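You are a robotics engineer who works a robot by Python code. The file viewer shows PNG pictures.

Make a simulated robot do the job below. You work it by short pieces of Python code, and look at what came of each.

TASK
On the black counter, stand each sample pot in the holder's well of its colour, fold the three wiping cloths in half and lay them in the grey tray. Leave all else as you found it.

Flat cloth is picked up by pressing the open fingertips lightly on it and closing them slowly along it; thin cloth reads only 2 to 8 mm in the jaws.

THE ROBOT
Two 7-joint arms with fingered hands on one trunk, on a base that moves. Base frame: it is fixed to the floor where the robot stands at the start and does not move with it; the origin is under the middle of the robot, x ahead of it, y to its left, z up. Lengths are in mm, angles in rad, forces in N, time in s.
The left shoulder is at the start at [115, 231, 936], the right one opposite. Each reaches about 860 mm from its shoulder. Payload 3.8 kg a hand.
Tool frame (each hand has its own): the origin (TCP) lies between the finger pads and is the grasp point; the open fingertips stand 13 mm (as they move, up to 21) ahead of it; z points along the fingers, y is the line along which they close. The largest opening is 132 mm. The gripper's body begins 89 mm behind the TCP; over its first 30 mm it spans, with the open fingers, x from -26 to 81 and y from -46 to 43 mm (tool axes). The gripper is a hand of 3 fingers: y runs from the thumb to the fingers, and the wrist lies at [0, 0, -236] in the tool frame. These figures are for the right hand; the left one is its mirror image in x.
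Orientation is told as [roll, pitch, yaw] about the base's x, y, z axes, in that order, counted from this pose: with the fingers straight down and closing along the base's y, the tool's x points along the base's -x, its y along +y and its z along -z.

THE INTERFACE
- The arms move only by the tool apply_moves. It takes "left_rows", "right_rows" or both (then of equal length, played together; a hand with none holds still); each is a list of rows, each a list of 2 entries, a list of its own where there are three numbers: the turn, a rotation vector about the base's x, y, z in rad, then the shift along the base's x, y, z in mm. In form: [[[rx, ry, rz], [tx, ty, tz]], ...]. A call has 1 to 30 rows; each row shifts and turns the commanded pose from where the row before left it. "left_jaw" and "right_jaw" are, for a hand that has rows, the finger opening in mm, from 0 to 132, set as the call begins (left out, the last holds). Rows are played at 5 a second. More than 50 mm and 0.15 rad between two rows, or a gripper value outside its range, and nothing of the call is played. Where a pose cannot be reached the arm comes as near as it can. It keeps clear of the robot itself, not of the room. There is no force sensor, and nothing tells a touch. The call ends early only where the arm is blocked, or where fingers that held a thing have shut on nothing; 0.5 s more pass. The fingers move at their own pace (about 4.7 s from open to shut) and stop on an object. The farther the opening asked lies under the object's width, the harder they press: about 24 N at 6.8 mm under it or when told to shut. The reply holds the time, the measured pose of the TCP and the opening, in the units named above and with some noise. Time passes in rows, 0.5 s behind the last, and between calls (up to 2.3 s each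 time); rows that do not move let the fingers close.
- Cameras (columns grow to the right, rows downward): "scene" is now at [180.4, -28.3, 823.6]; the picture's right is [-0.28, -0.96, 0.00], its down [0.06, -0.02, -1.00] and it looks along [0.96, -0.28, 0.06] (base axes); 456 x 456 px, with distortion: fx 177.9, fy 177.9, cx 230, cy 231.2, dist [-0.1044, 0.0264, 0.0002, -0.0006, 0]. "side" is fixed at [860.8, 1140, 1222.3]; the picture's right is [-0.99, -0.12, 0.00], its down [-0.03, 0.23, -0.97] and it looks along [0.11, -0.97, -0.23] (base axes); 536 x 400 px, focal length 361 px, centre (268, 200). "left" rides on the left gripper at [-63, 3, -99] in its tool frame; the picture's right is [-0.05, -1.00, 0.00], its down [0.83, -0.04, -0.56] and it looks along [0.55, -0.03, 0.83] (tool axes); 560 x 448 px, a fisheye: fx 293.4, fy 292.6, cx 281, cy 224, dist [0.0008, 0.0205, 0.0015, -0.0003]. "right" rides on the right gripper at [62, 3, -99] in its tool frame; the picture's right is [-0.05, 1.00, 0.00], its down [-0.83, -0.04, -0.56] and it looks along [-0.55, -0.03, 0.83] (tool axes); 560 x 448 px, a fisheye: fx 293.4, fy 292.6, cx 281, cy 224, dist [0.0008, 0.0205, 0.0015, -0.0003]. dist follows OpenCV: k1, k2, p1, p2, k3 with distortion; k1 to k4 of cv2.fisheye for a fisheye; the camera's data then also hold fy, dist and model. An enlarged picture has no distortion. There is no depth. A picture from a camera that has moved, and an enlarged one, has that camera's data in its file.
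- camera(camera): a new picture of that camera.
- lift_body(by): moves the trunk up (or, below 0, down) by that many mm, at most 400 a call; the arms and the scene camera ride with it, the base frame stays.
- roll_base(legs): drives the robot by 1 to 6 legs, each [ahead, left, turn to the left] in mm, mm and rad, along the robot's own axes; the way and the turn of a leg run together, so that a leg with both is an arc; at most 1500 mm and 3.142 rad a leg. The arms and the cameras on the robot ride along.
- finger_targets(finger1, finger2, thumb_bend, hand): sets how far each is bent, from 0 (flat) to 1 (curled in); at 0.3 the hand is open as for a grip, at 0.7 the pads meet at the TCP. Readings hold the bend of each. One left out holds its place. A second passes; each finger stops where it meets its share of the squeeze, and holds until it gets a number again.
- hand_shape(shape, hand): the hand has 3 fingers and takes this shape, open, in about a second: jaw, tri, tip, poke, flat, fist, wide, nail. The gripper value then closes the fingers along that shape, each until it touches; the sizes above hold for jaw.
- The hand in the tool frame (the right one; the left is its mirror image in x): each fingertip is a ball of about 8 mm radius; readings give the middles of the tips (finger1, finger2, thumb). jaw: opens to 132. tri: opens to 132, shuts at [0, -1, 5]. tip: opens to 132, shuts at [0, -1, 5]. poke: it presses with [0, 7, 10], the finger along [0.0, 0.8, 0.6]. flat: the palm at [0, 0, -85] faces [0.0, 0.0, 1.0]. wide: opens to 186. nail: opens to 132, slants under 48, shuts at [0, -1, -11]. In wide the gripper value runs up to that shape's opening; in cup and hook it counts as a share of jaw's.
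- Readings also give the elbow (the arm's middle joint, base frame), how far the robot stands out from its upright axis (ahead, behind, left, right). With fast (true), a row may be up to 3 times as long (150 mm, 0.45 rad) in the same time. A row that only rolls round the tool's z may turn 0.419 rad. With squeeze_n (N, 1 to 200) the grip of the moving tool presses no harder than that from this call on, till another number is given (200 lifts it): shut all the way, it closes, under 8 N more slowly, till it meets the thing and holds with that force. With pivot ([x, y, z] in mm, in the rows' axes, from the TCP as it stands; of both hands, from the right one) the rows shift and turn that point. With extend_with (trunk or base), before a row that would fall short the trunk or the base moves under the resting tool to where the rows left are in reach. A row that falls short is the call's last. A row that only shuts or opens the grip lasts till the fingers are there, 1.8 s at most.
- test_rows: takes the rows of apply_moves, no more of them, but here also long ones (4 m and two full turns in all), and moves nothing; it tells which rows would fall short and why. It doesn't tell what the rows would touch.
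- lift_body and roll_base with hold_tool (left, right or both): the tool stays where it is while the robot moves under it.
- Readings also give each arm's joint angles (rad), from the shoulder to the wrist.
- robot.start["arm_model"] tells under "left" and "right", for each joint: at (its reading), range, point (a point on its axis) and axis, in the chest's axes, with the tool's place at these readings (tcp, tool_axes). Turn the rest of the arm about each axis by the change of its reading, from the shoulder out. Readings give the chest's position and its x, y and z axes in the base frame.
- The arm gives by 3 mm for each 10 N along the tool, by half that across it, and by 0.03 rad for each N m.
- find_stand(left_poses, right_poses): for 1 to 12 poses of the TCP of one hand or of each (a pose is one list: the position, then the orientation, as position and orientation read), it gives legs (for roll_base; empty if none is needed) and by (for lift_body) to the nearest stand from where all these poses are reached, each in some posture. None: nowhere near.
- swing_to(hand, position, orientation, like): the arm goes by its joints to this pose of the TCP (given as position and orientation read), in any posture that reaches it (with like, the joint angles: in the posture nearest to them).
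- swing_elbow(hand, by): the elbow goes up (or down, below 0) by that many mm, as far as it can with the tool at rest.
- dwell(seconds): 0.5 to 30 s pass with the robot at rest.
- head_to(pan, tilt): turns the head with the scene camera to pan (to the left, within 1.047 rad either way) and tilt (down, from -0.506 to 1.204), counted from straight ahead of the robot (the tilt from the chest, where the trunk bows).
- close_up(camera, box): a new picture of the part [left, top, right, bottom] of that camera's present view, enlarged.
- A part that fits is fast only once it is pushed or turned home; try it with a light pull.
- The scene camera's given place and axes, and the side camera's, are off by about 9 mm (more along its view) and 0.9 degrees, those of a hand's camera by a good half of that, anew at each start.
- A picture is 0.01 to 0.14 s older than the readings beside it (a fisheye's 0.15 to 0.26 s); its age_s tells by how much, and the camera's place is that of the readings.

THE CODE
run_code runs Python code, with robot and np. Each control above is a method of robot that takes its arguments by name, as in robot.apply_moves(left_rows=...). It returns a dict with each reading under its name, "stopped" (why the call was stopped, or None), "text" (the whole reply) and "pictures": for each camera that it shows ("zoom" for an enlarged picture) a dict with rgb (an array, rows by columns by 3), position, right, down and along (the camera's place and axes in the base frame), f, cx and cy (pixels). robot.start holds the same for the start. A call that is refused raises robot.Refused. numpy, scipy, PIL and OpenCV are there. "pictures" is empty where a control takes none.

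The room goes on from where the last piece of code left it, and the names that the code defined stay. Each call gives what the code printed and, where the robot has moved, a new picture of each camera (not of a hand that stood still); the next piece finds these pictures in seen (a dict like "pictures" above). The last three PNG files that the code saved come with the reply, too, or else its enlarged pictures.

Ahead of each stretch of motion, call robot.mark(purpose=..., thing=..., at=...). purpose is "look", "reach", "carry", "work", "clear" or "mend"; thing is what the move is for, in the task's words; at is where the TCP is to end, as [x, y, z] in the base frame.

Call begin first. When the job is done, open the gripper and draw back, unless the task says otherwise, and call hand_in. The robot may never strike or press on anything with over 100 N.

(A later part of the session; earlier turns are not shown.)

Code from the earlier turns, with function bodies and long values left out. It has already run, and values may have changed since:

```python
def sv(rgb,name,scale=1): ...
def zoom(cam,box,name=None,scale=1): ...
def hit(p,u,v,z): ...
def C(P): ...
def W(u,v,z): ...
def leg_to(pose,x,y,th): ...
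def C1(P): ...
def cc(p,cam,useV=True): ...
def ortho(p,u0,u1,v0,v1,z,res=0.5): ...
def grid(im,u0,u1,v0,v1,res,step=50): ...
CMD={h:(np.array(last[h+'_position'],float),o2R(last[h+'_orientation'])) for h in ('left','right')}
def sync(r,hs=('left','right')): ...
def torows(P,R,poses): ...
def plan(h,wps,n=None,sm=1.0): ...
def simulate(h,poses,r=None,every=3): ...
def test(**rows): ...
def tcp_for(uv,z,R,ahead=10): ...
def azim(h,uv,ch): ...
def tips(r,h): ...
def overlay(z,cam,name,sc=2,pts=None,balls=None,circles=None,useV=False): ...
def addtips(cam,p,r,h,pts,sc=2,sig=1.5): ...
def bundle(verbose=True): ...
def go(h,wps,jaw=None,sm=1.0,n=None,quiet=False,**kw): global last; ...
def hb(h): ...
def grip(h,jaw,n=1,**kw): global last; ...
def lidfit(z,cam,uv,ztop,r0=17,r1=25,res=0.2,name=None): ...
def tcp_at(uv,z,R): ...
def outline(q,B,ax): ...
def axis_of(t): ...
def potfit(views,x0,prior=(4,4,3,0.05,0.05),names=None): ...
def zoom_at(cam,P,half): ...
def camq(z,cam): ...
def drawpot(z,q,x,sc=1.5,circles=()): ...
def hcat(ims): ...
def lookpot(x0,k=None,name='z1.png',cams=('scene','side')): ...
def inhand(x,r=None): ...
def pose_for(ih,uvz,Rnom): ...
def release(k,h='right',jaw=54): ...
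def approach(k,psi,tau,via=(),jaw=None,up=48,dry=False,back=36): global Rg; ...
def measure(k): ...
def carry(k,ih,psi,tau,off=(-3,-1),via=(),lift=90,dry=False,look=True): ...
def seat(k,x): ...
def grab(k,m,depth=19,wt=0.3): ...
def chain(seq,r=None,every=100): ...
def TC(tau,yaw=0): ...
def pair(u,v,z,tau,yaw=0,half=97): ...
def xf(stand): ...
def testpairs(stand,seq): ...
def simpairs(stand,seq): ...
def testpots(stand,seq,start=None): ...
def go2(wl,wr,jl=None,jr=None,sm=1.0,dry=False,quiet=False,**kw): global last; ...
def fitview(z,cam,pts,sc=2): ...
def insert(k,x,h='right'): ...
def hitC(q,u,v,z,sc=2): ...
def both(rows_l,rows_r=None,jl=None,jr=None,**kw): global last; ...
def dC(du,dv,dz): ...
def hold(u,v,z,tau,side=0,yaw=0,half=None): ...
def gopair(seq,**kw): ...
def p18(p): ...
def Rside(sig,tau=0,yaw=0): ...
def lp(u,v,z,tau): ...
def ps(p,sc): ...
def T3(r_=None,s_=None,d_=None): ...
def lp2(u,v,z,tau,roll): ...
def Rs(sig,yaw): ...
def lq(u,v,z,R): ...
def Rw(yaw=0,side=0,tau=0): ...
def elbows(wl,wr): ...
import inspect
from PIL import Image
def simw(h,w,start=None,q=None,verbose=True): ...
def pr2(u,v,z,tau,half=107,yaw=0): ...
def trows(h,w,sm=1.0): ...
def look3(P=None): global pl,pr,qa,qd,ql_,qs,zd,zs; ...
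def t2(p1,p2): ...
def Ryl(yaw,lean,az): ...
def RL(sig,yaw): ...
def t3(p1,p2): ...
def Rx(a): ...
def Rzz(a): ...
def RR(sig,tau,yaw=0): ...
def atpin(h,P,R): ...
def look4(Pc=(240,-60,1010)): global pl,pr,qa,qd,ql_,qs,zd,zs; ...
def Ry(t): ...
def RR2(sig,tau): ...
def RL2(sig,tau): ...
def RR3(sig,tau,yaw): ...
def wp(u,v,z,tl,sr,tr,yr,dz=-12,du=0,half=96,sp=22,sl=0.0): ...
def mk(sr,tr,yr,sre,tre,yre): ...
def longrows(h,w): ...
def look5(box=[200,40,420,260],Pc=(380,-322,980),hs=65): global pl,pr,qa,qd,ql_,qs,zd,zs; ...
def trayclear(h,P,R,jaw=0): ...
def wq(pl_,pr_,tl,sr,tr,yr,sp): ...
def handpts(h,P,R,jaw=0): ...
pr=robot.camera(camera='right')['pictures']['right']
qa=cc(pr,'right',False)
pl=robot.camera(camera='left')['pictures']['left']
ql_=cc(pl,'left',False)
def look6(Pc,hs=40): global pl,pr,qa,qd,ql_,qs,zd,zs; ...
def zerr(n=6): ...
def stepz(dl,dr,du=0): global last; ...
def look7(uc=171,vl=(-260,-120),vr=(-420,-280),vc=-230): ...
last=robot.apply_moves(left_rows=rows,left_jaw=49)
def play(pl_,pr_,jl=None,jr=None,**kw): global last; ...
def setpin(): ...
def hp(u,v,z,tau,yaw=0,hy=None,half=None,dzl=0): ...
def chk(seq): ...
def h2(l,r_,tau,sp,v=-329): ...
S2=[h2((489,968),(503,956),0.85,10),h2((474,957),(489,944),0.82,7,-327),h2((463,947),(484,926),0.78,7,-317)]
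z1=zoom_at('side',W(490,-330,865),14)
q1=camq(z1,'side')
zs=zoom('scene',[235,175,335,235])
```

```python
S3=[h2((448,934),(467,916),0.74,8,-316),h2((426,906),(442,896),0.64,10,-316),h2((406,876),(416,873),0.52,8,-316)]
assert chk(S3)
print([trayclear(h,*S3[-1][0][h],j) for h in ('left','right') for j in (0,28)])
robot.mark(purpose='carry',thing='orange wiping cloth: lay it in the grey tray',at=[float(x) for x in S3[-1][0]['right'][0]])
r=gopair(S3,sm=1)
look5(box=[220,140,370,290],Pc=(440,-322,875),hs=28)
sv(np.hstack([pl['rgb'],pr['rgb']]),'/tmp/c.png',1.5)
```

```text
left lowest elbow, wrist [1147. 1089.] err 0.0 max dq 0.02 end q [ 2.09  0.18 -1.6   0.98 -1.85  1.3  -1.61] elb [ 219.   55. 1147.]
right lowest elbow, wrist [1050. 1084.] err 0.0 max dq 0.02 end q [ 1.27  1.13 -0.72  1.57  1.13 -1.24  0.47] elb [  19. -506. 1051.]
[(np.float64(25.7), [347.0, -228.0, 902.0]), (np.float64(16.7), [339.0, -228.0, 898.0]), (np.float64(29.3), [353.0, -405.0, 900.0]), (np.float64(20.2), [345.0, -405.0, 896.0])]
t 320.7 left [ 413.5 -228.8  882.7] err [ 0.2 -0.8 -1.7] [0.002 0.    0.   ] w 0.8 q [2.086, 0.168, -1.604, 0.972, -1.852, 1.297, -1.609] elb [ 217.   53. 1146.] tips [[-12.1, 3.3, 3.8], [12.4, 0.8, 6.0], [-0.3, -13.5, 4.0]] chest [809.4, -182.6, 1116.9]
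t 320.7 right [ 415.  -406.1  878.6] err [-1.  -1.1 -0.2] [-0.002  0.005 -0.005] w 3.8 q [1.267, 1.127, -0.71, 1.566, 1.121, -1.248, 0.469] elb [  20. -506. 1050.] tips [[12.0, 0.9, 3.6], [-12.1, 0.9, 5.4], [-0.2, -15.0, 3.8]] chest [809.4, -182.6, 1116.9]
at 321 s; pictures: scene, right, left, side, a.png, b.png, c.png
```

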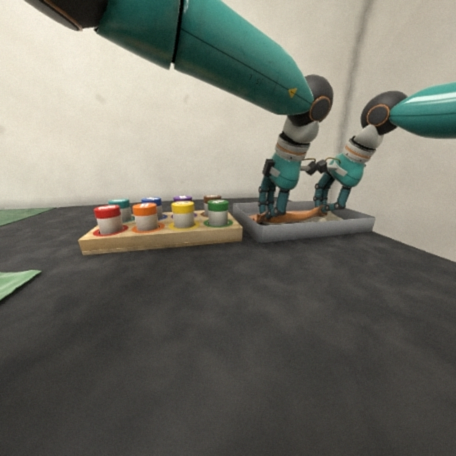

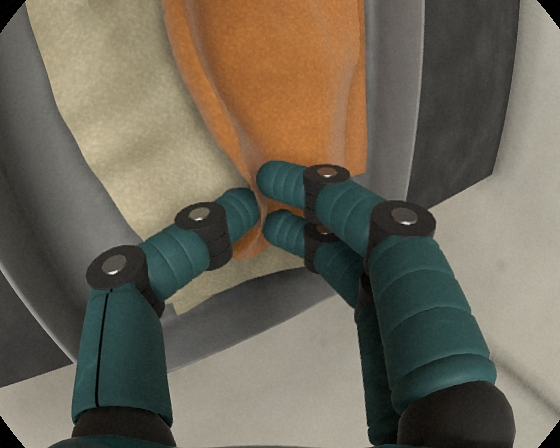

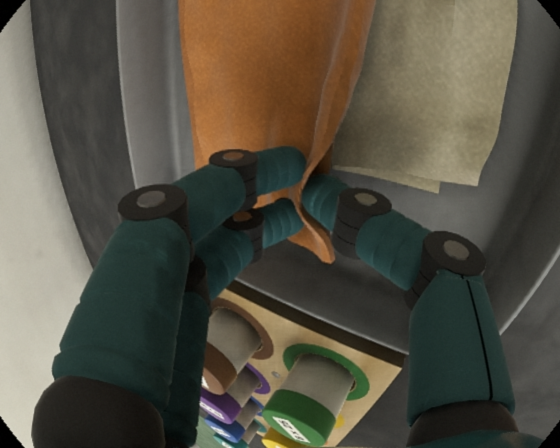

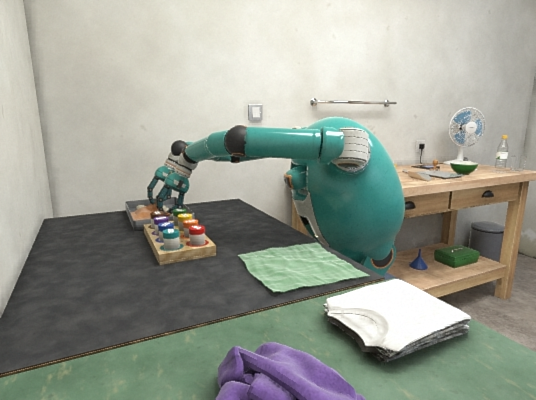

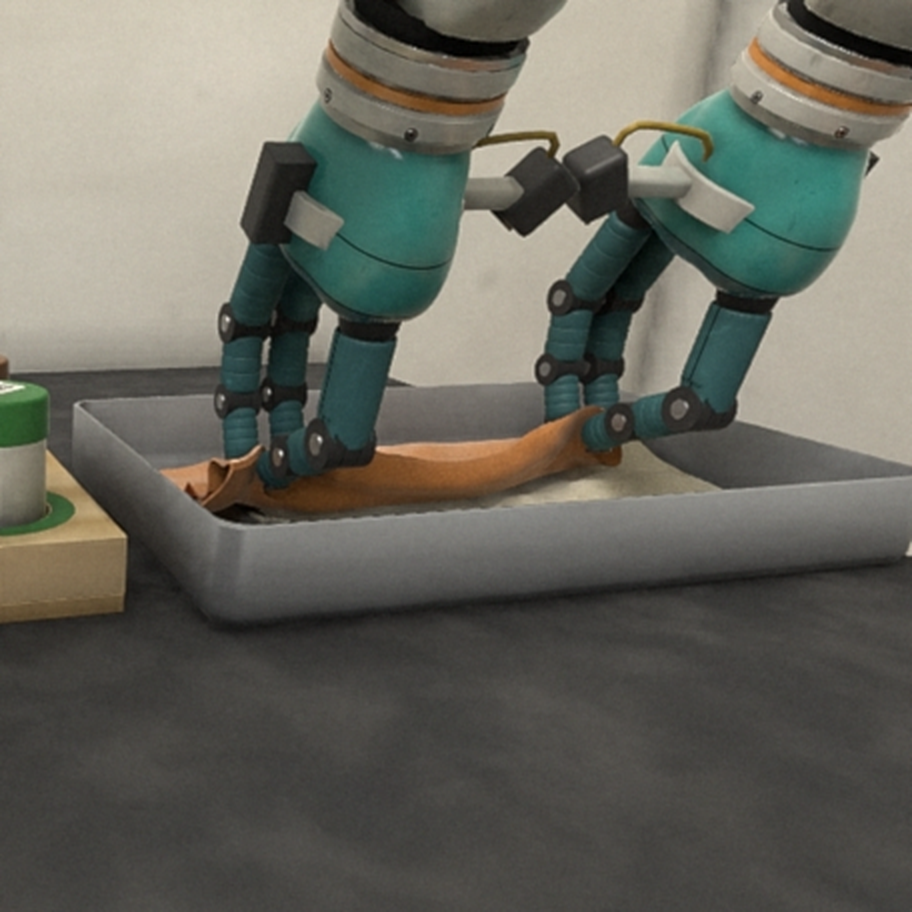

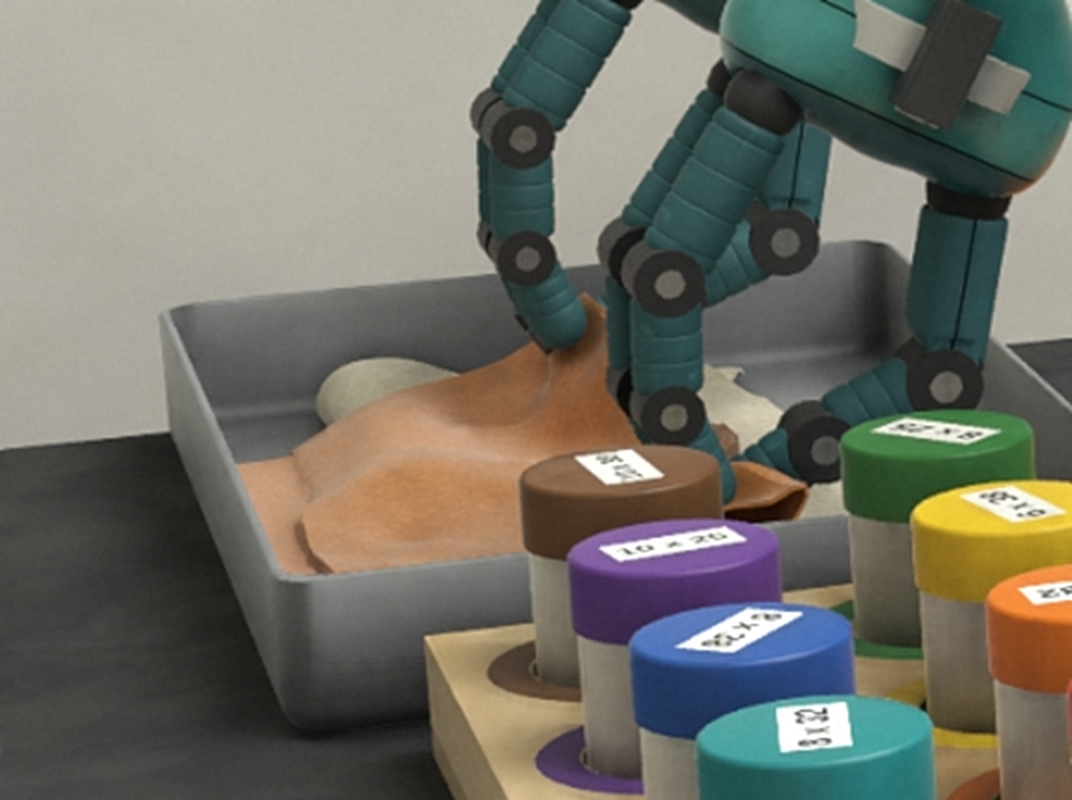

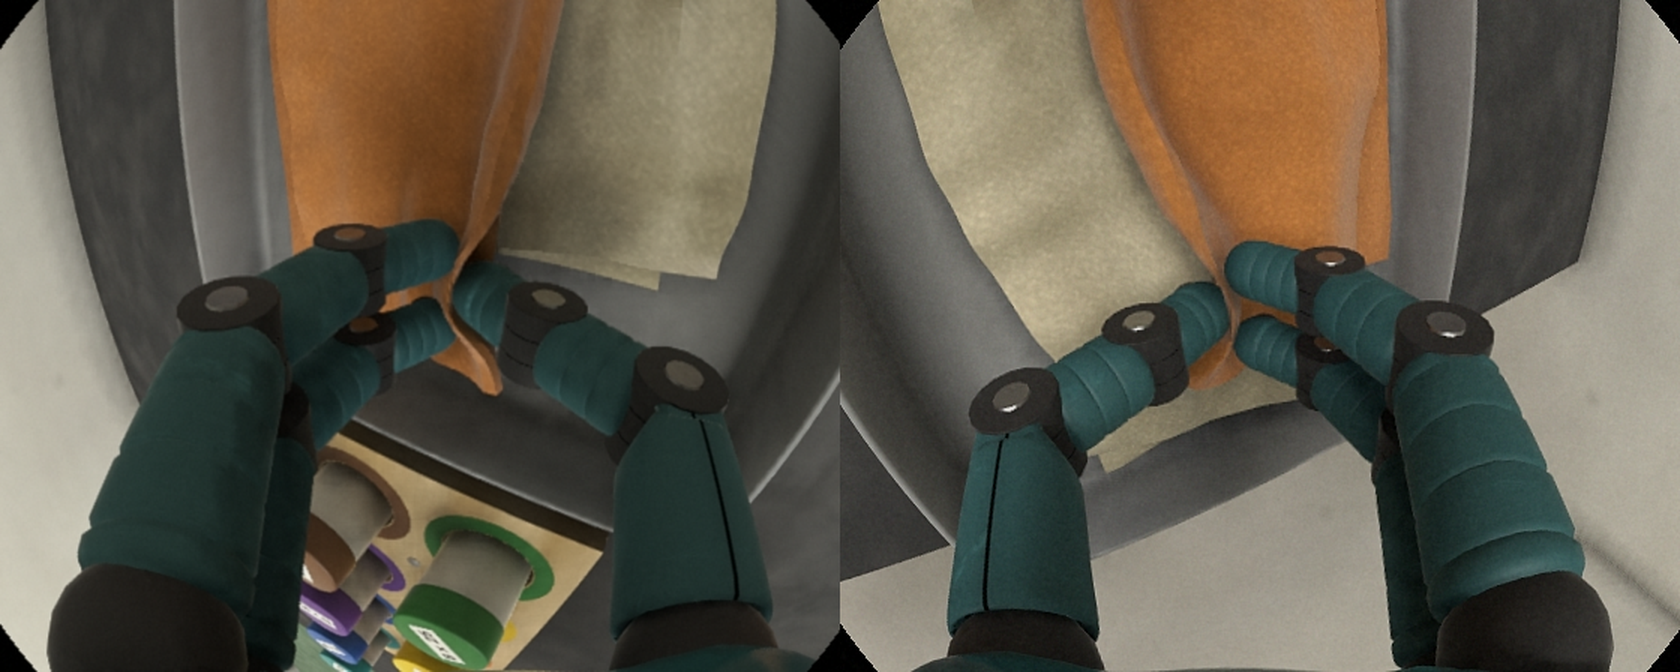

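```python
S4=[h2((405,874),(413,870),0.5,1.5,-316),h2((392,877),(399,873),0.38,6,-316),h2((374,895),(380,892),0.34,10,-316),h2((350,940),(350,940),0.3,18,-314),h2((325,990),(325,990),0.28,22,-308)]
assert chk(S4)
cl=[trayclear(h,*a_[h],30)[0] for a_,_ in S4 for h in ('left','right')];print(cl);assert min(cl)>4
robot.mark(purpose='clear',thing='orange wiping cloth',at=[float(x) for x in S4[-1][0]['right'][0]])
both([[[0,0,0],dC(-0.3,0,-0.6).tolist()]]*4,jl=30,jr=30)
if last['stopped']: sync(last)
r=gopair(S4[1:],sm=1)
look5(box=[220,140,370,290],Pc=(440,-322,875),hs=28)
z3=zoom('right',[250,0,530,224]);q3=cc(z3,'right',False)
z4=zoom('left',[60,0,340,224]);q4=cc(z4,'left',False)
oa=grid(ortho(q4,300,540,-340,-160,850,0.3),300,540,-340,-160,0.3);ob=grid(ortho(q3,300,540,-500,-320,850,0.3),300,540,-500,-320,0.3)
Image.fromarray(np.hstack([oa,ob])).save('/tmp/c.png')
```

```text
left lowest elbow, wrist [1145. 1090.] err 0.0 max dq 0.04 end q [ 2.24  0.29 -1.4   1.11 -1.56  1.56 -1.64] elb [ 218.   75. 1213.]
right lowest elbow, wrist [1049. 1083.] err 0.0 max dq 0.05 end q [ 1.45  1.28 -0.64  1.71  1.43 -1.69  0.53] elb [  10. -520. 1117.]
[np.float64(15.2), np.float64(16.6), np.float64(17.3), np.float64(16.5), np.float64(19.6), np.float64(19.3), np.float64(46.8), np.float64(46.1), np.float64(93.4), np.float64(93.9)]
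t 322.3 left [ 412.2 -228.7  880.5] err [ 0.  -0.7 -1.5] [ 0.004 -0.002  0.   ] w 29.3 q [2.082, 0.168, -1.606, 0.977, -1.855, 1.295, -1.602] elb [ 218.   54. 1145.] tips [[-11.1, 23.2, 4.6], [11.7, 23.3, 4.7], [1.6, -23.8, 3.6]] chest [809.4, -182.6, 1116.9]
t 322.3 right [ 413.9 -406.1  876.9] err [-0.9 -1.1  0.5] [-0.002  0.005 -0.005] w 30.0 q [1.26, 1.129, -0.71, 1.571, 1.119, -1.244, 0.473] elb [  18. -507. 1049.] tips [[12.4, 22.9, 5.0], [-11.4, 23.1, 5.4], [0.4, -24.6, 3.8]] chest [809.4, -182.6, 1116.9]
t 325.3 left [ 332.6 -220.3  995.6] err [-0.8 -0.3 -1.8] [0.004 0.002 0.002] w 29.3 q [2.238, 0.281, -1.4, 1.108, -1.564, 1.562, -1.642] elb [ 217.   74. 1212.] tips [[-11.1, 23.2, 4.6], [11.7, 23.3, 4.7], [1.6, -23.8, 3.6]] chest [809.2, -182.7, 1117.4]
t 325.3 right [ 325.6 -397.7  994.8] err [-0.9 -0.7  0.3] [-0.003  0.001 -0.003] w 30.0 q [1.454, 1.281, -0.644, 1.709, 1.435, -1.689, 0.529] elb [   9. -521. 1118.] tips [[12.4, 22.9, 5.0], [-11.4, 23.1, 5.4], [0.4, -24.6, 3.8]] chest [809.2, -182.7, 1117.4]
at 325 s; pictures: scene, right, left, side, a.png, b.png, c.png
```

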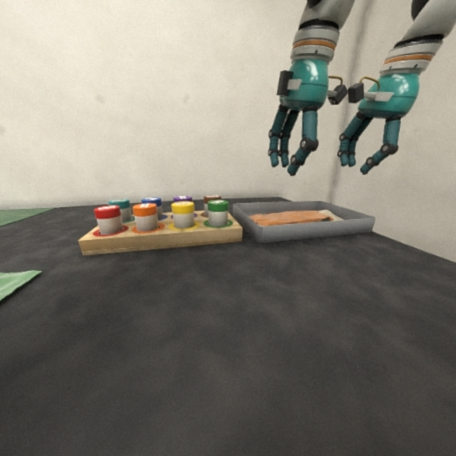

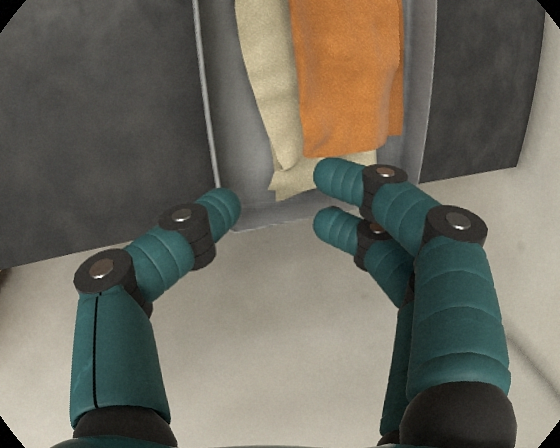

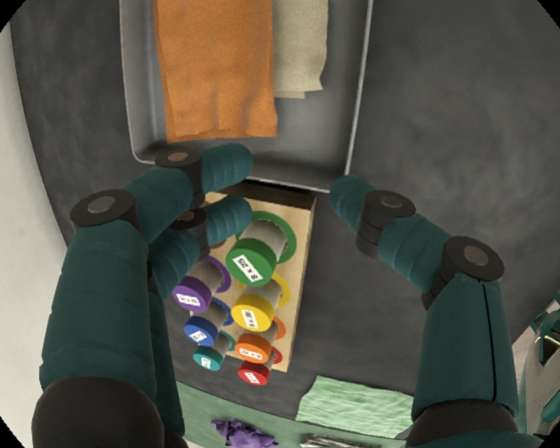

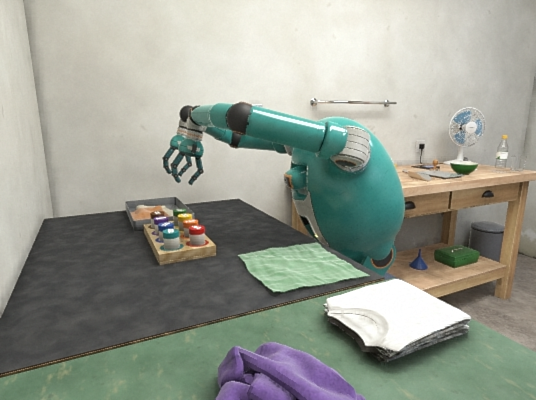

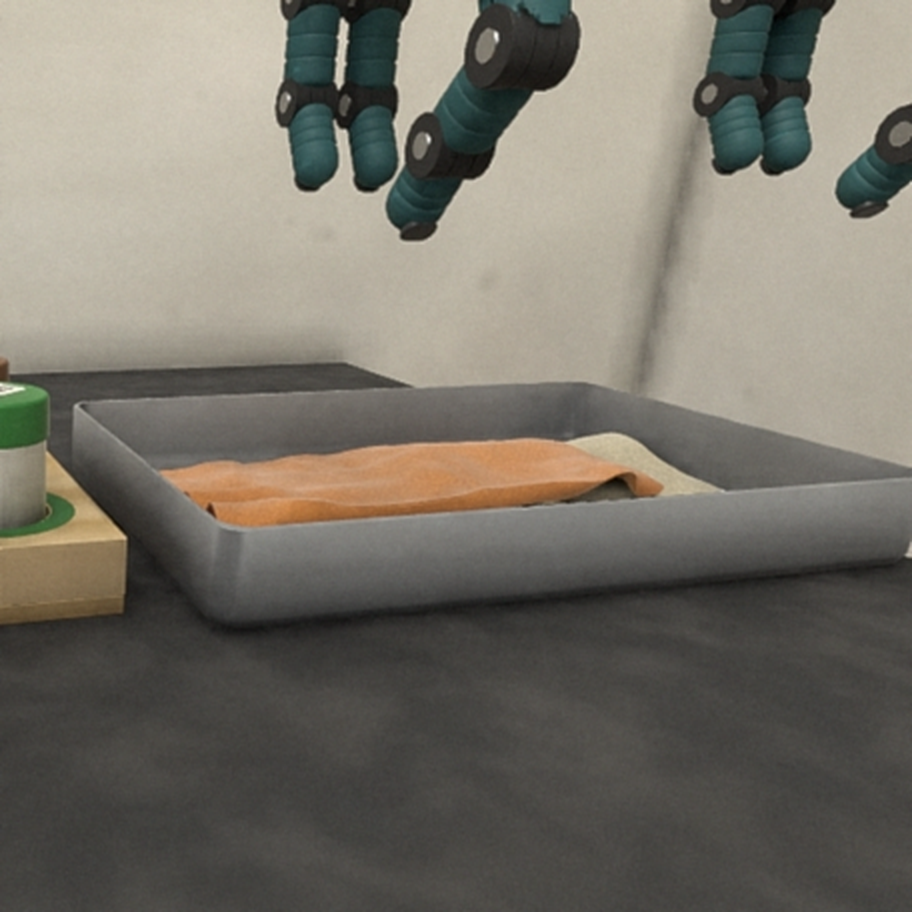

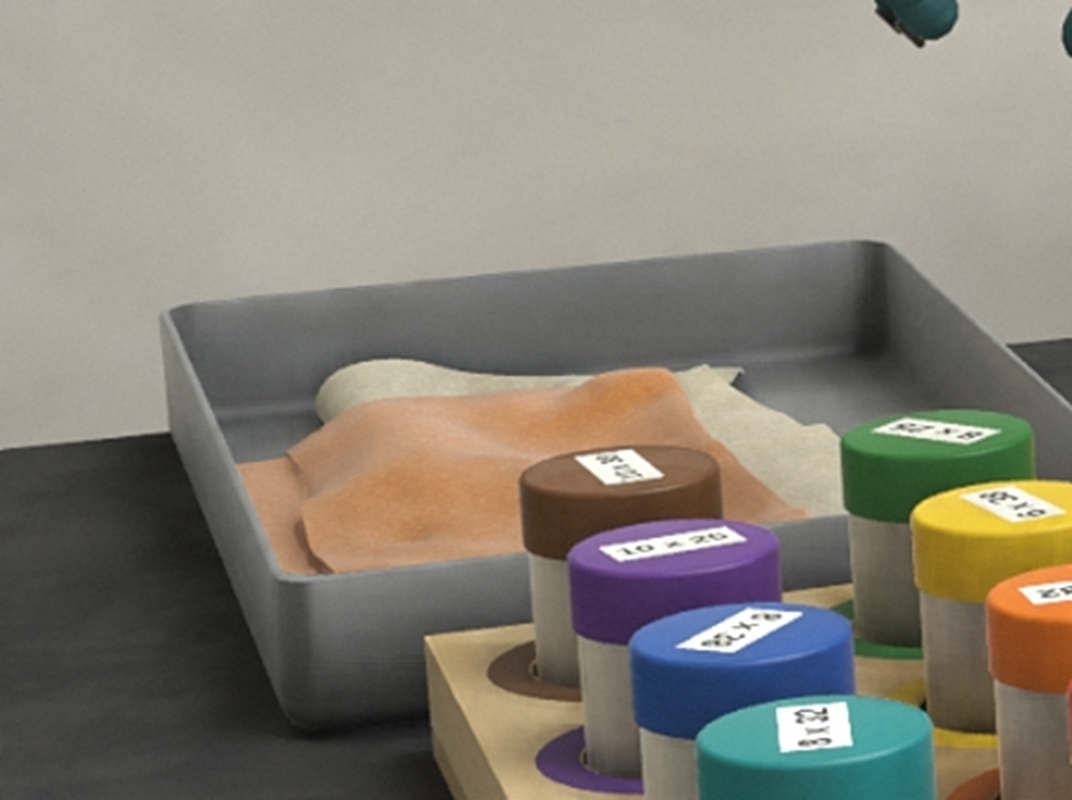

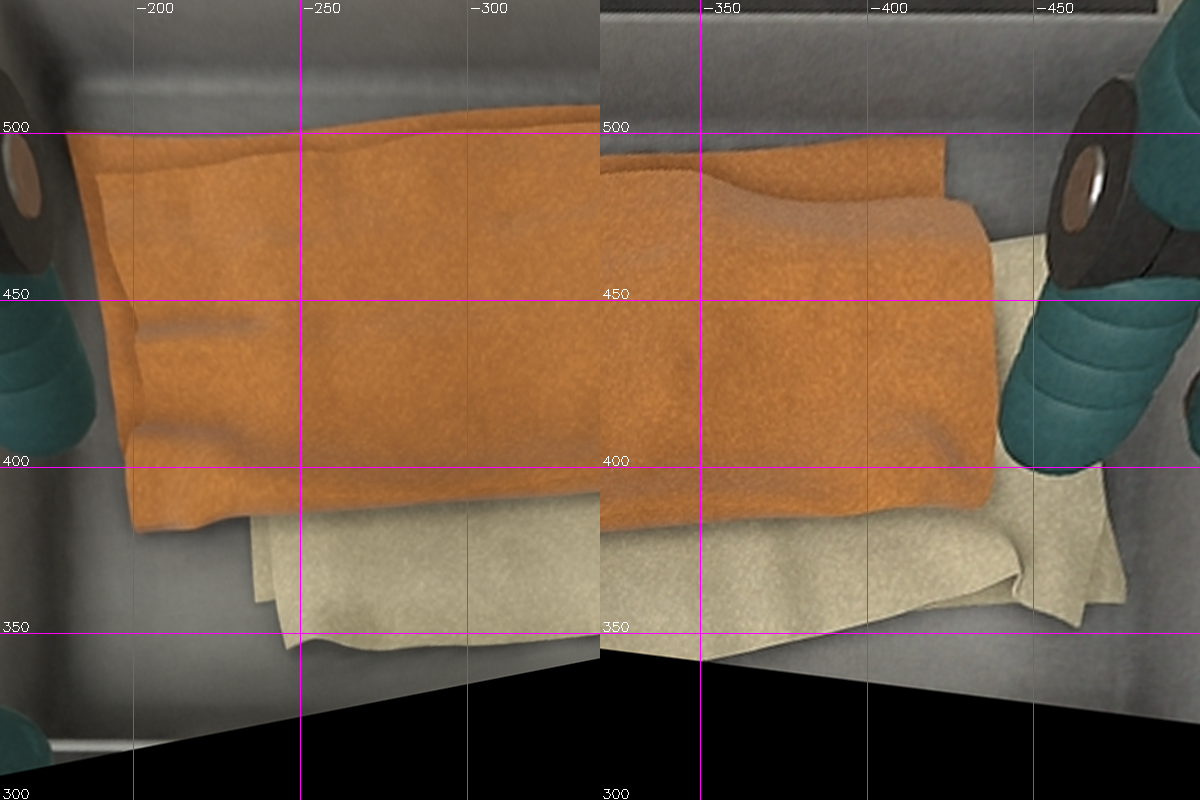

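```python
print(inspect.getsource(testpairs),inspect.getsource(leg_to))
gy=-0.062
G=hp(171.7,328,847,0.01,gy,half=93)
wl=[(*hp(250,50,1010,0.2)['left'],40),(*hp(175,328,930,0.05,gy,half=93)['left'],40),(*G['left'],20)]
wr=[(*hp(250,50,1010,0.2)['right'],40),(*hp(175,328,930,0.05,gy,half=93)['right'],40),(*G['right'],20)]
simw('left',wl);simw('right',wr)
print(robot.test_rows(left_rows=longrows('left',wl),right_rows=longrows('right',wr))['text'])
```

```text
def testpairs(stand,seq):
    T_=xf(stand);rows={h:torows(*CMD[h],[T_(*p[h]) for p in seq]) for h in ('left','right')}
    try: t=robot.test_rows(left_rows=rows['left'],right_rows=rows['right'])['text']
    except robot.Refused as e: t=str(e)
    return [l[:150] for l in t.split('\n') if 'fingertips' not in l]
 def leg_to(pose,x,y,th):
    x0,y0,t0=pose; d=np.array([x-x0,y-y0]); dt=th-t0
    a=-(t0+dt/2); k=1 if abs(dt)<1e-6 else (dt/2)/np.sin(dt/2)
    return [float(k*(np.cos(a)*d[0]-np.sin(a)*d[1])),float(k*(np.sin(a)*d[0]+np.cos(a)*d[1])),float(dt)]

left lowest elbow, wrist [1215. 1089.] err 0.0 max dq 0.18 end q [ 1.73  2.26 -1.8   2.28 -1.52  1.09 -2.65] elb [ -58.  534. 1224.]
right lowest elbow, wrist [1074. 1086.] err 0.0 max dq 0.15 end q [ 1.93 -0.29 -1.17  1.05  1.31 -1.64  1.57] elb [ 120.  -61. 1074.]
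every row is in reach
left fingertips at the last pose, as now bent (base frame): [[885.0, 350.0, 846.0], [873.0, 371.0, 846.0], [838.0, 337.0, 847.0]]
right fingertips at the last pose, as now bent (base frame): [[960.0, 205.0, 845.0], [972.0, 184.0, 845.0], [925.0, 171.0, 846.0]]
at 325 s; pictures: scene, side
```

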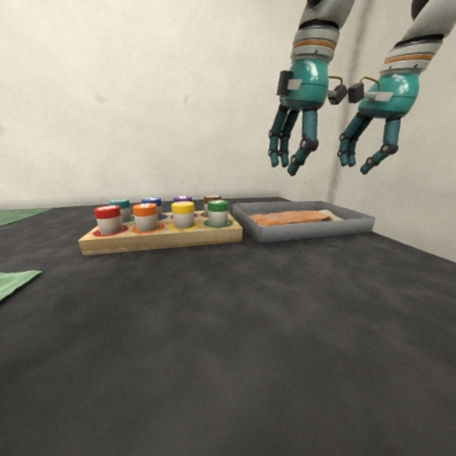

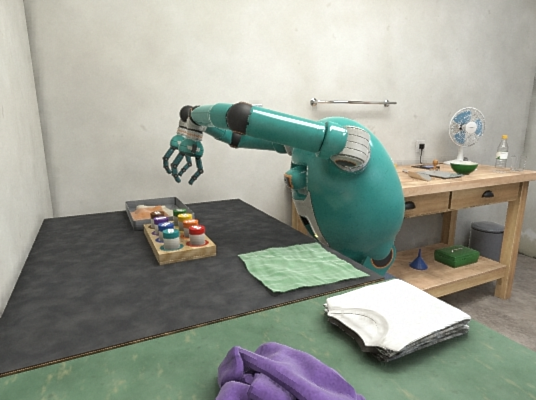

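```python
full=[hp(285,-150,1005,0.25,half=92),hp(230,100,990,0.15,-0.03,half=93),hp(178,310,925,0.04,gy,half=93),hp(171.7,328,847,0.01,gy,half=93),hp(172,328,900,0.03,gy,half=91),hp(180,315,965,0.1,-0.04,half=90),hp(200,270,1015,0.22,0,half=89),hp(230,50,1020,0.3,0,half=89),hp(245,-200,1020,0.4,0,half=89),hp(300,-322,1022,0.52,0,half=89),hp(440,-326,1012,0.78,half=89)]
q={h:None for h in ('left','right')};e={h:None for h in q}
for a_ in full:
    for h in q: q[h],e[h],lo,E=simw(h,[(*a_[h],30)],e[h],q[h],False);print(h[0],np.round(q[h],2),np.round(lo),round(E),end=' | ')
    print()
print(robot.test_rows(left_rows=longrows('left',[(*a_['left'],30) for a_ in full]),right_rows=longrows('right',[(*a_['right'],30) for a_ in full]))['text'])
```

```text
l [ 2.18  0.81 -1.34  1.85 -1.49  1.59 -1.43] [1215. 1225.] 0 | r [ 1.62  1.05 -0.72  1.96  1.46 -1.85  1.01] [1117. 1222.] 0 | 
l [ 2.    1.68 -1.27  2.39 -1.33  1.51 -1.81] [1225. 1231.] 0 | r [ 1.89  0.4  -0.94  1.8   1.45 -1.93  1.58] [1117. 1227.] 0 | 
l [ 1.8   2.33 -1.56  2.32 -1.36  1.31 -2.65] [1223. 1167.] 0 | r [ 2.04 -0.2  -1.06  1.16  1.37 -1.76  1.62] [1114. 1164.] 0 | 
l [ 1.69  2.25 -1.77  2.28 -1.51  1.08 -2.66] [1227. 1089.] 0 | r [ 1.93 -0.29 -1.17  1.05  1.31 -1.63  1.57] [1074. 1086.] 0 | 
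l [ 1.76  2.34 -1.63  2.31 -1.4   1.23 -2.7 ] [1227. 1097.] 0 | r [ 2.03 -0.28 -1.09  1.07  1.35 -1.71  1.59] [1078. 1094.] 0 | 
l [ 1.84  2.4  -1.45  2.33 -1.29  1.38 -2.65] [1226. 1149.] 0 | r [ 2.14 -0.21 -1.01  1.13  1.38 -1.79  1.6 ] [1107. 1145.] 0 | 
l [ 1.91  2.34 -1.26  2.39 -1.25  1.45 -2.43] [1224. 1211.] 0 | r [ 2.17 -0.05 -0.98  1.33  1.37 -1.86  1.6 ] [1144. 1208.] 0 | 
l [ 2.02  1.47 -1.11  2.43 -1.39  1.63 -1.51] [1225. 1253.] 0 | r [ 1.89  0.54 -0.87  2.    1.42 -1.96  1.57] [1137. 1250.] 0 | 
l [ 2.23  0.62 -1.29  1.88 -1.6   1.7  -1.22] [1229. 1246.] 0 | r [ 1.45  1.28 -0.52  2.21  1.47 -1.77  1.01] [1119. 1243.] 0 | 
l [ 2.3   0.27 -1.38  1.3  -1.75  1.63 -1.43] [1232. 1235.] 0 | r [ 1.21  1.48 -0.4   1.96  1.43 -1.49  0.58] [1121. 1233.] 0 | 
l [ 2.25  0.21 -1.54  0.99 -1.99  1.4  -1.62] [1205. 1189.] 0 | r [ 1.32  1.2  -0.52  1.65  1.1  -1.24  0.47] [1081. 1187.] 0 | 
every row is in reach
left fingertips at the last pose, as now bent (base frame): [[1460.0, -56.0, 1032.0], [1447.0, -36.0, 1032.0], [1425.0, -65.0, 999.0]]
right fingertips at the last pose, as now bent (base frame): [[1538.0, -190.0, 1031.0], [1551.0, -210.0, 1031.0], [1516.0, -219.0, 999.0]]
at 325 s; pictures: scene, side
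```

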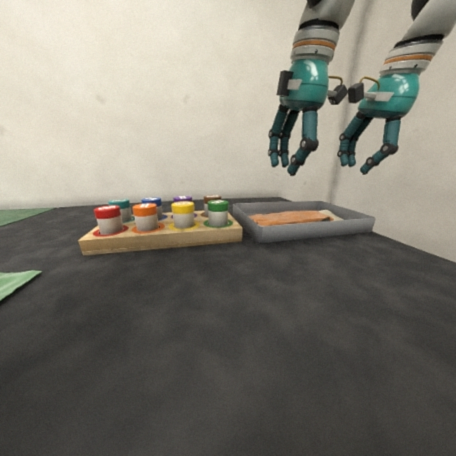

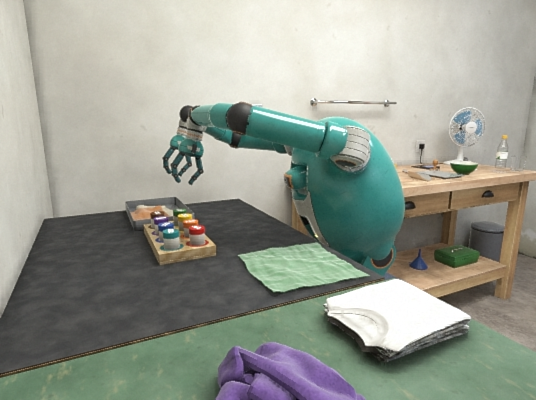

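```python
PIN={'left':np.array([0,0,5.]),'right':np.array([0,0,5.])}
seq=[(hp(285,-150,1005,0.25,half=92),36),(hp(230,100,990,0.15,-0.03,half=93),38),(hp(180,305,930,0.04,gy,half=93),34),(hp(171.7,328,868,0.01,gy,half=93),16)]
assert chk(seq)
robot.mark(purpose='reach',thing='green wiping cloth',at=[float(x) for x in hp(171.7,328,847,0.01,gy,half=93)['right'][0]])
r=gopair(seq,sm=1.5,jl=52,jr=52)
def lookg(hs=34,z=850): 
    look6((171,345,z),hs)
    oa=grid(ortho(ql_,20,320,340,480,839,0.4),20,320,340,480,0.4);ob=grid(ortho(qa,20,320,180,320,839,0.4),20,320,180,320,0.4)
    Image.fromarray(np.hstack([oa,ob])).save('/tmp/a.png')
lookg(48)
```

```text
left lowest elbow, wrist [1215. 1113.] err 0.0 max dq 0.17 end q [ 1.74  2.31 -1.72  2.3  -1.46  1.16 -2.68] elb [ -74.  532. 1227.]
right lowest elbow, wrist [1086. 1108.] err 0.0 max dq 0.12 end q [ 1.97 -0.28 -1.14  1.09  1.34 -1.67  1.6 ] elb [ 122.  -62. 1086.]
t 331.0 left [181.2 420.3 874.9] err [-0.2 -0.5 -1.6] [ 0.002 -0.    -0.001] w 50.9 q [1.691, 2.304, -1.698, 2.307, -1.461, 1.133, -2.677] elb [ -72.  531. 1232.] tips [[-11.5, 33.4, 5.4], [12.2, 34.3, 5.2], [0.1, -34.9, 4.2]] chest [809.2, -182.9, 1117.7]
t 331.0 right [159.7 233.  872.3] err [-1.7 -1.2  0.3] [-0.003  0.01   0.001] w 51.7 q [2.072, -0.243, -1.264, 1.087, 1.517, -1.562, 1.618] elb [ 126.  -63. 1114.] tips [[12.2, 34.1, 4.7], [-12.4, 34.2, 5.6], [0.0, -34.9, 4.3]] chest [809.2, -182.9, 1117.7]
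at 331 s; pictures: scene, right, left, side, b.png, a.png
```

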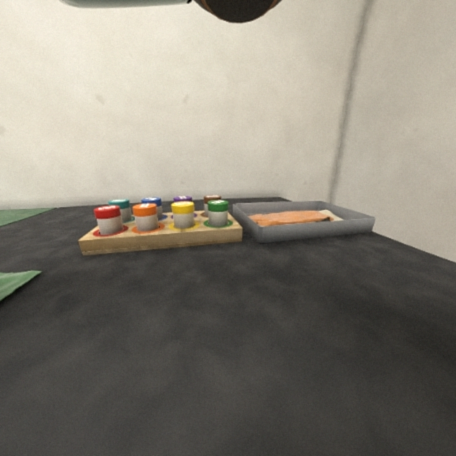

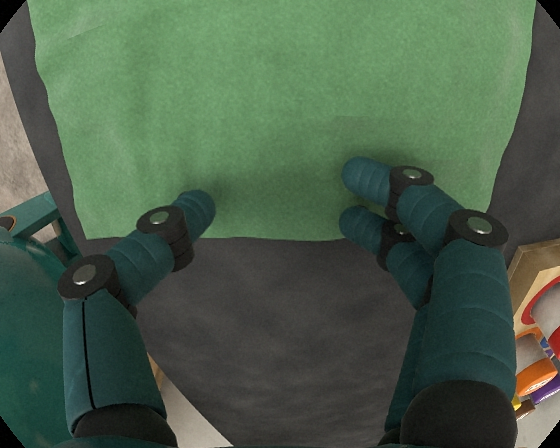

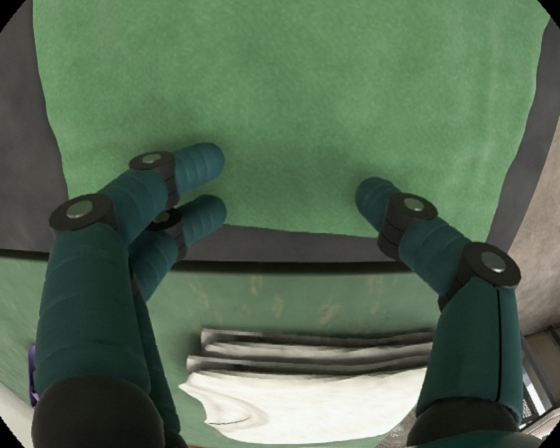

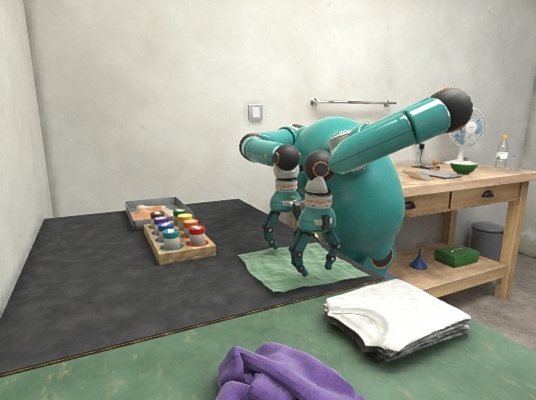

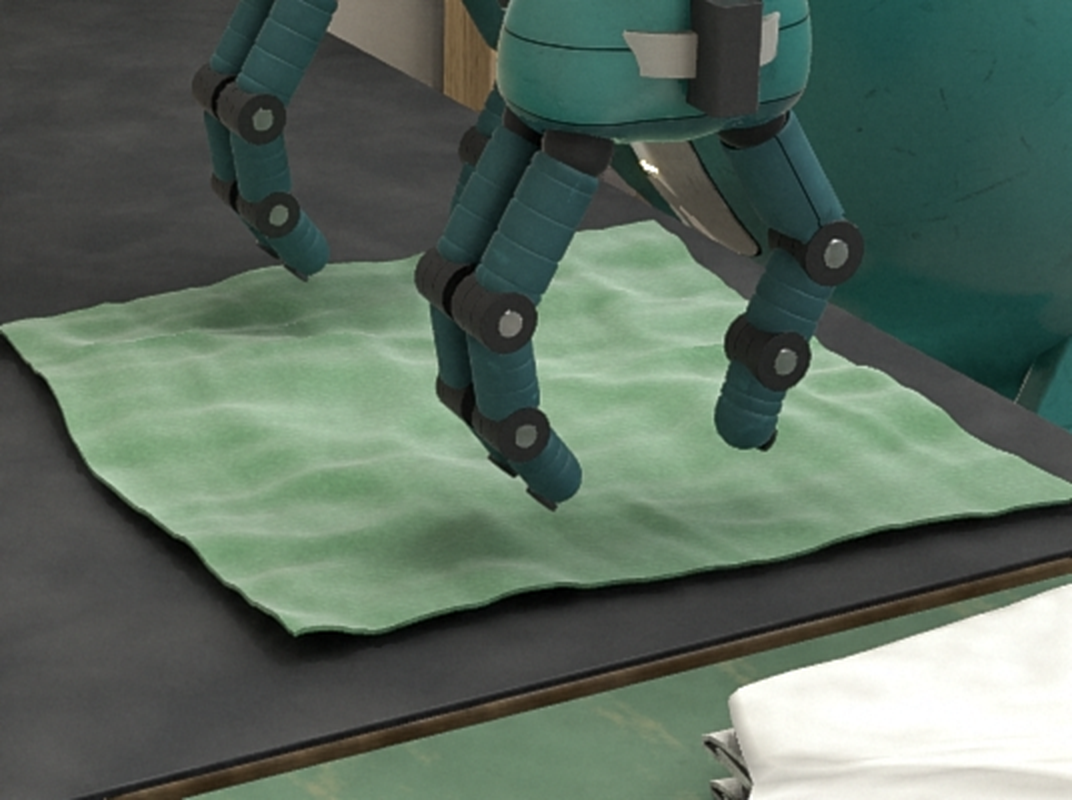

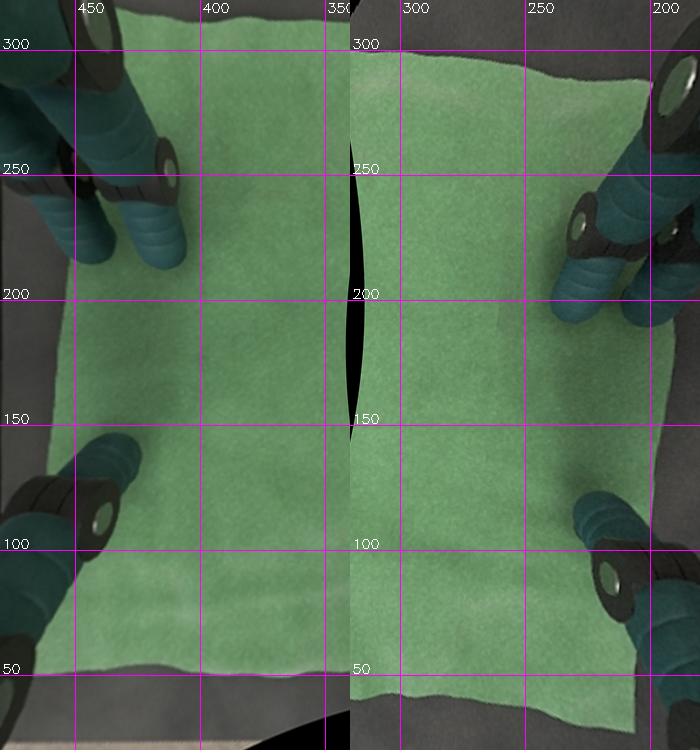

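```python
Rl=TC(0.015,gy);Rr=TC(0.015,gy)
r=go2([(W(184.3,419,860),Rl,6)],[(W(165.3,232,853.5),Rr,6)])
def ez(h): return float((np.array(last[h+'_position'])-CMD[h][0])[2])
lookg(40)
tl=tips(last,'left');tr_=tips(last,'right')
z1=zoom_at('side',W(180,420,845),22);sv(z1['rgb'],'/tmp/c.png',2)
```

```text
t 332.6 left [183.9 418.6 858. ] err [-0.4 -0.4 -2. ] [ 0.002  0.003 -0.002] w 50.9 q [1.665, 2.267, -1.731, 2.302, -1.499, 1.079, -2.653] elb [ -60.  532. 1231.] tips [[-11.5, 33.4, 5.4], [12.2, 34.3, 5.2], [0.1, -34.9, 4.2]] chest [809.3, -182.8, 1117.7]
t 332.6 right [163.7 230.7 854.2] err [-1.6 -1.3  0.7] [-0.007  0.006  0.001] w 51.7 q [2.04, -0.25, -1.293, 1.08, 1.491, -1.539, 1.611] elb [ 126.  -64. 1104.] tips [[12.2, 34.1, 4.7], [-12.4, 34.2, 5.6], [0.0, -34.9, 4.3]] chest [809.3, -182.8, 1117.7]
at 333 s; pictures: scene, right, left, side, b.png, a.png, c.png
```

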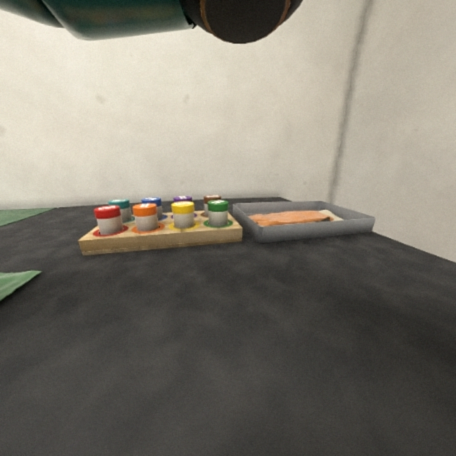

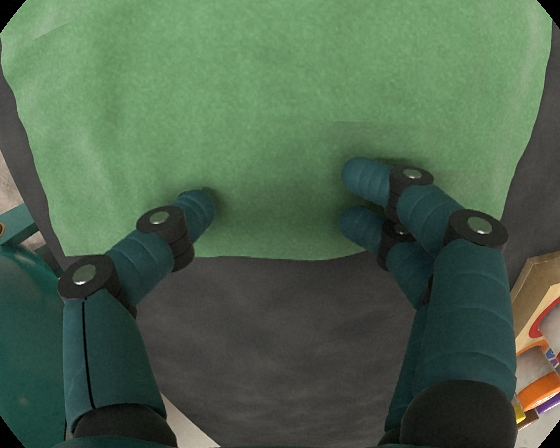

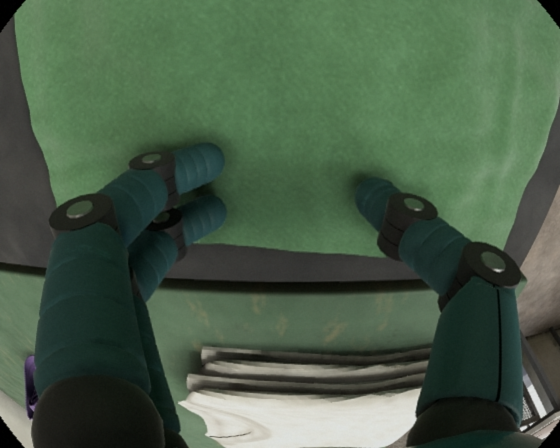

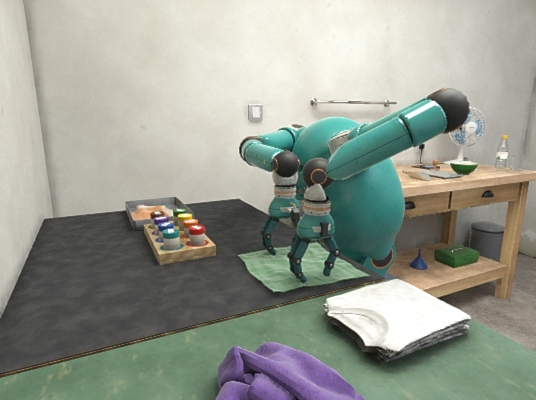

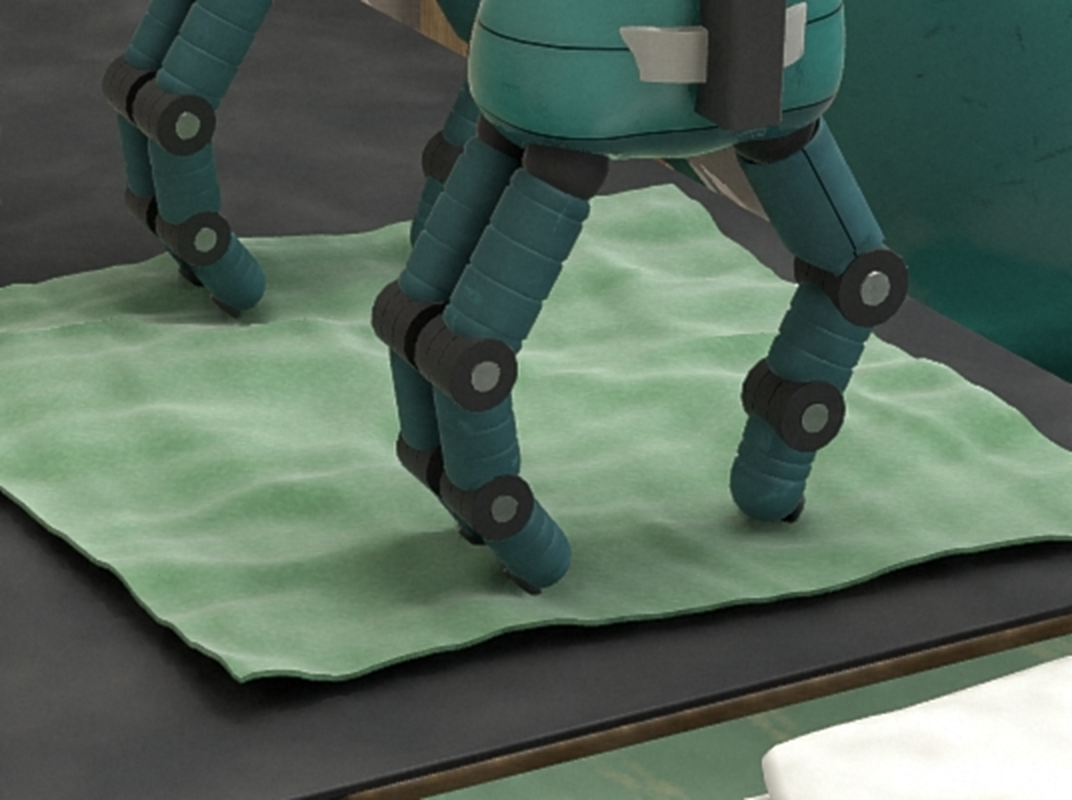

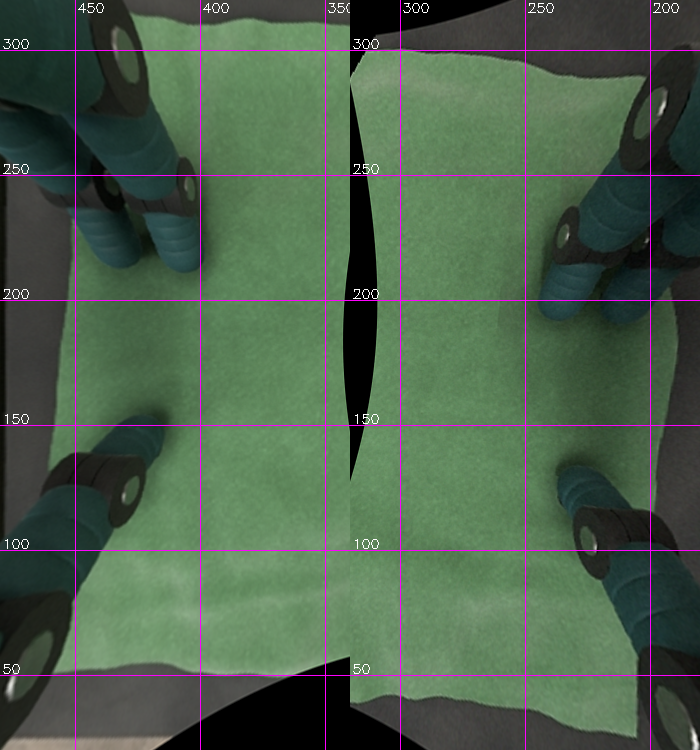

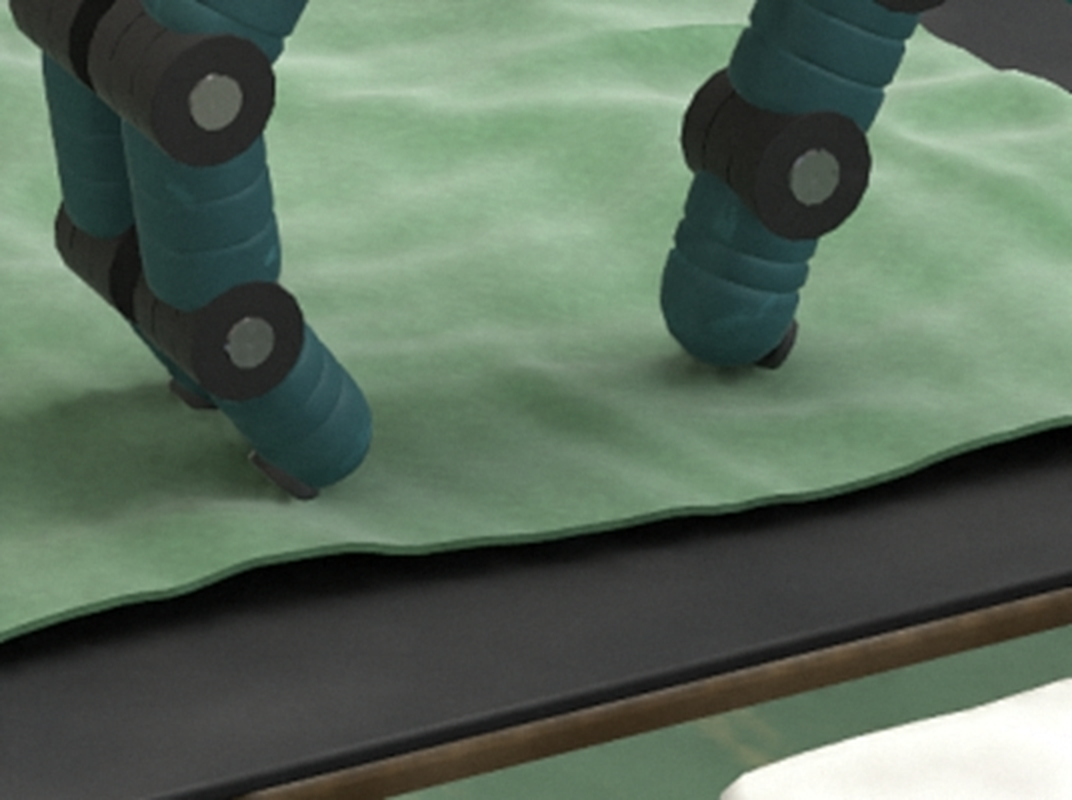

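```python
base={'left':-1.8,'right':0.5};d={'left':-4.5,'right':-4.5}
for i in range(4):
    play([(CMD['left'][0]+np.array([0,0,d['left']]),Rl)],[(CMD['right'][0]+np.array([0,0,d['right']]),Rr)])
    g={h:ez(h)-base[h] for h in base};print(g)
    d={h:(0 if g[h]>1.2 else (-1.0 if g[h]>0.6 else -2.0)) for h in g}
    if not any(d.values()): break
z1=zoom_at('side',W(180,420,845),22);sv(z1['rgb'],'/tmp/c.png',2)
z1=zoom_at('side',W(165,232,845),22);sv(z1['rgb'],'/tmp/b.png',2)
```

```text
t 333.1 left [183.5 418.5 855. ] err [-0.8 -0.5 -0.5] [ 0.004  0.005 -0.002] w 51.3 q [1.66, 2.26, -1.737, 2.3, -1.508, 1.068, -2.648] elb [ -58.  532. 1231.] tips [[-11.5, 33.4, 5.4], [12.2, 34.3, 5.2], [0.1, -34.9, 4.2]] chest [809.2, -183.1, 1117.8]
t 333.1 right [163.6 230.8 850.8] err [-1.7 -1.2  1.8] [-0.005  0.006  0.001] w 52.1 q [2.033, -0.251, -1.299, 1.077, 1.485, -1.534, 1.609] elb [ 126.  -64. 1102.] tips [[12.2, 34.1, 4.7], [-12.4, 34.2, 5.6], [0.0, -34.9, 4.3]] chest [809.2, -183.1, 1117.8]
{'left': 1.3, 'right': 1.2999999999999545}
at 333 s; pictures: scene, right, left, side, c.png, b.png
```

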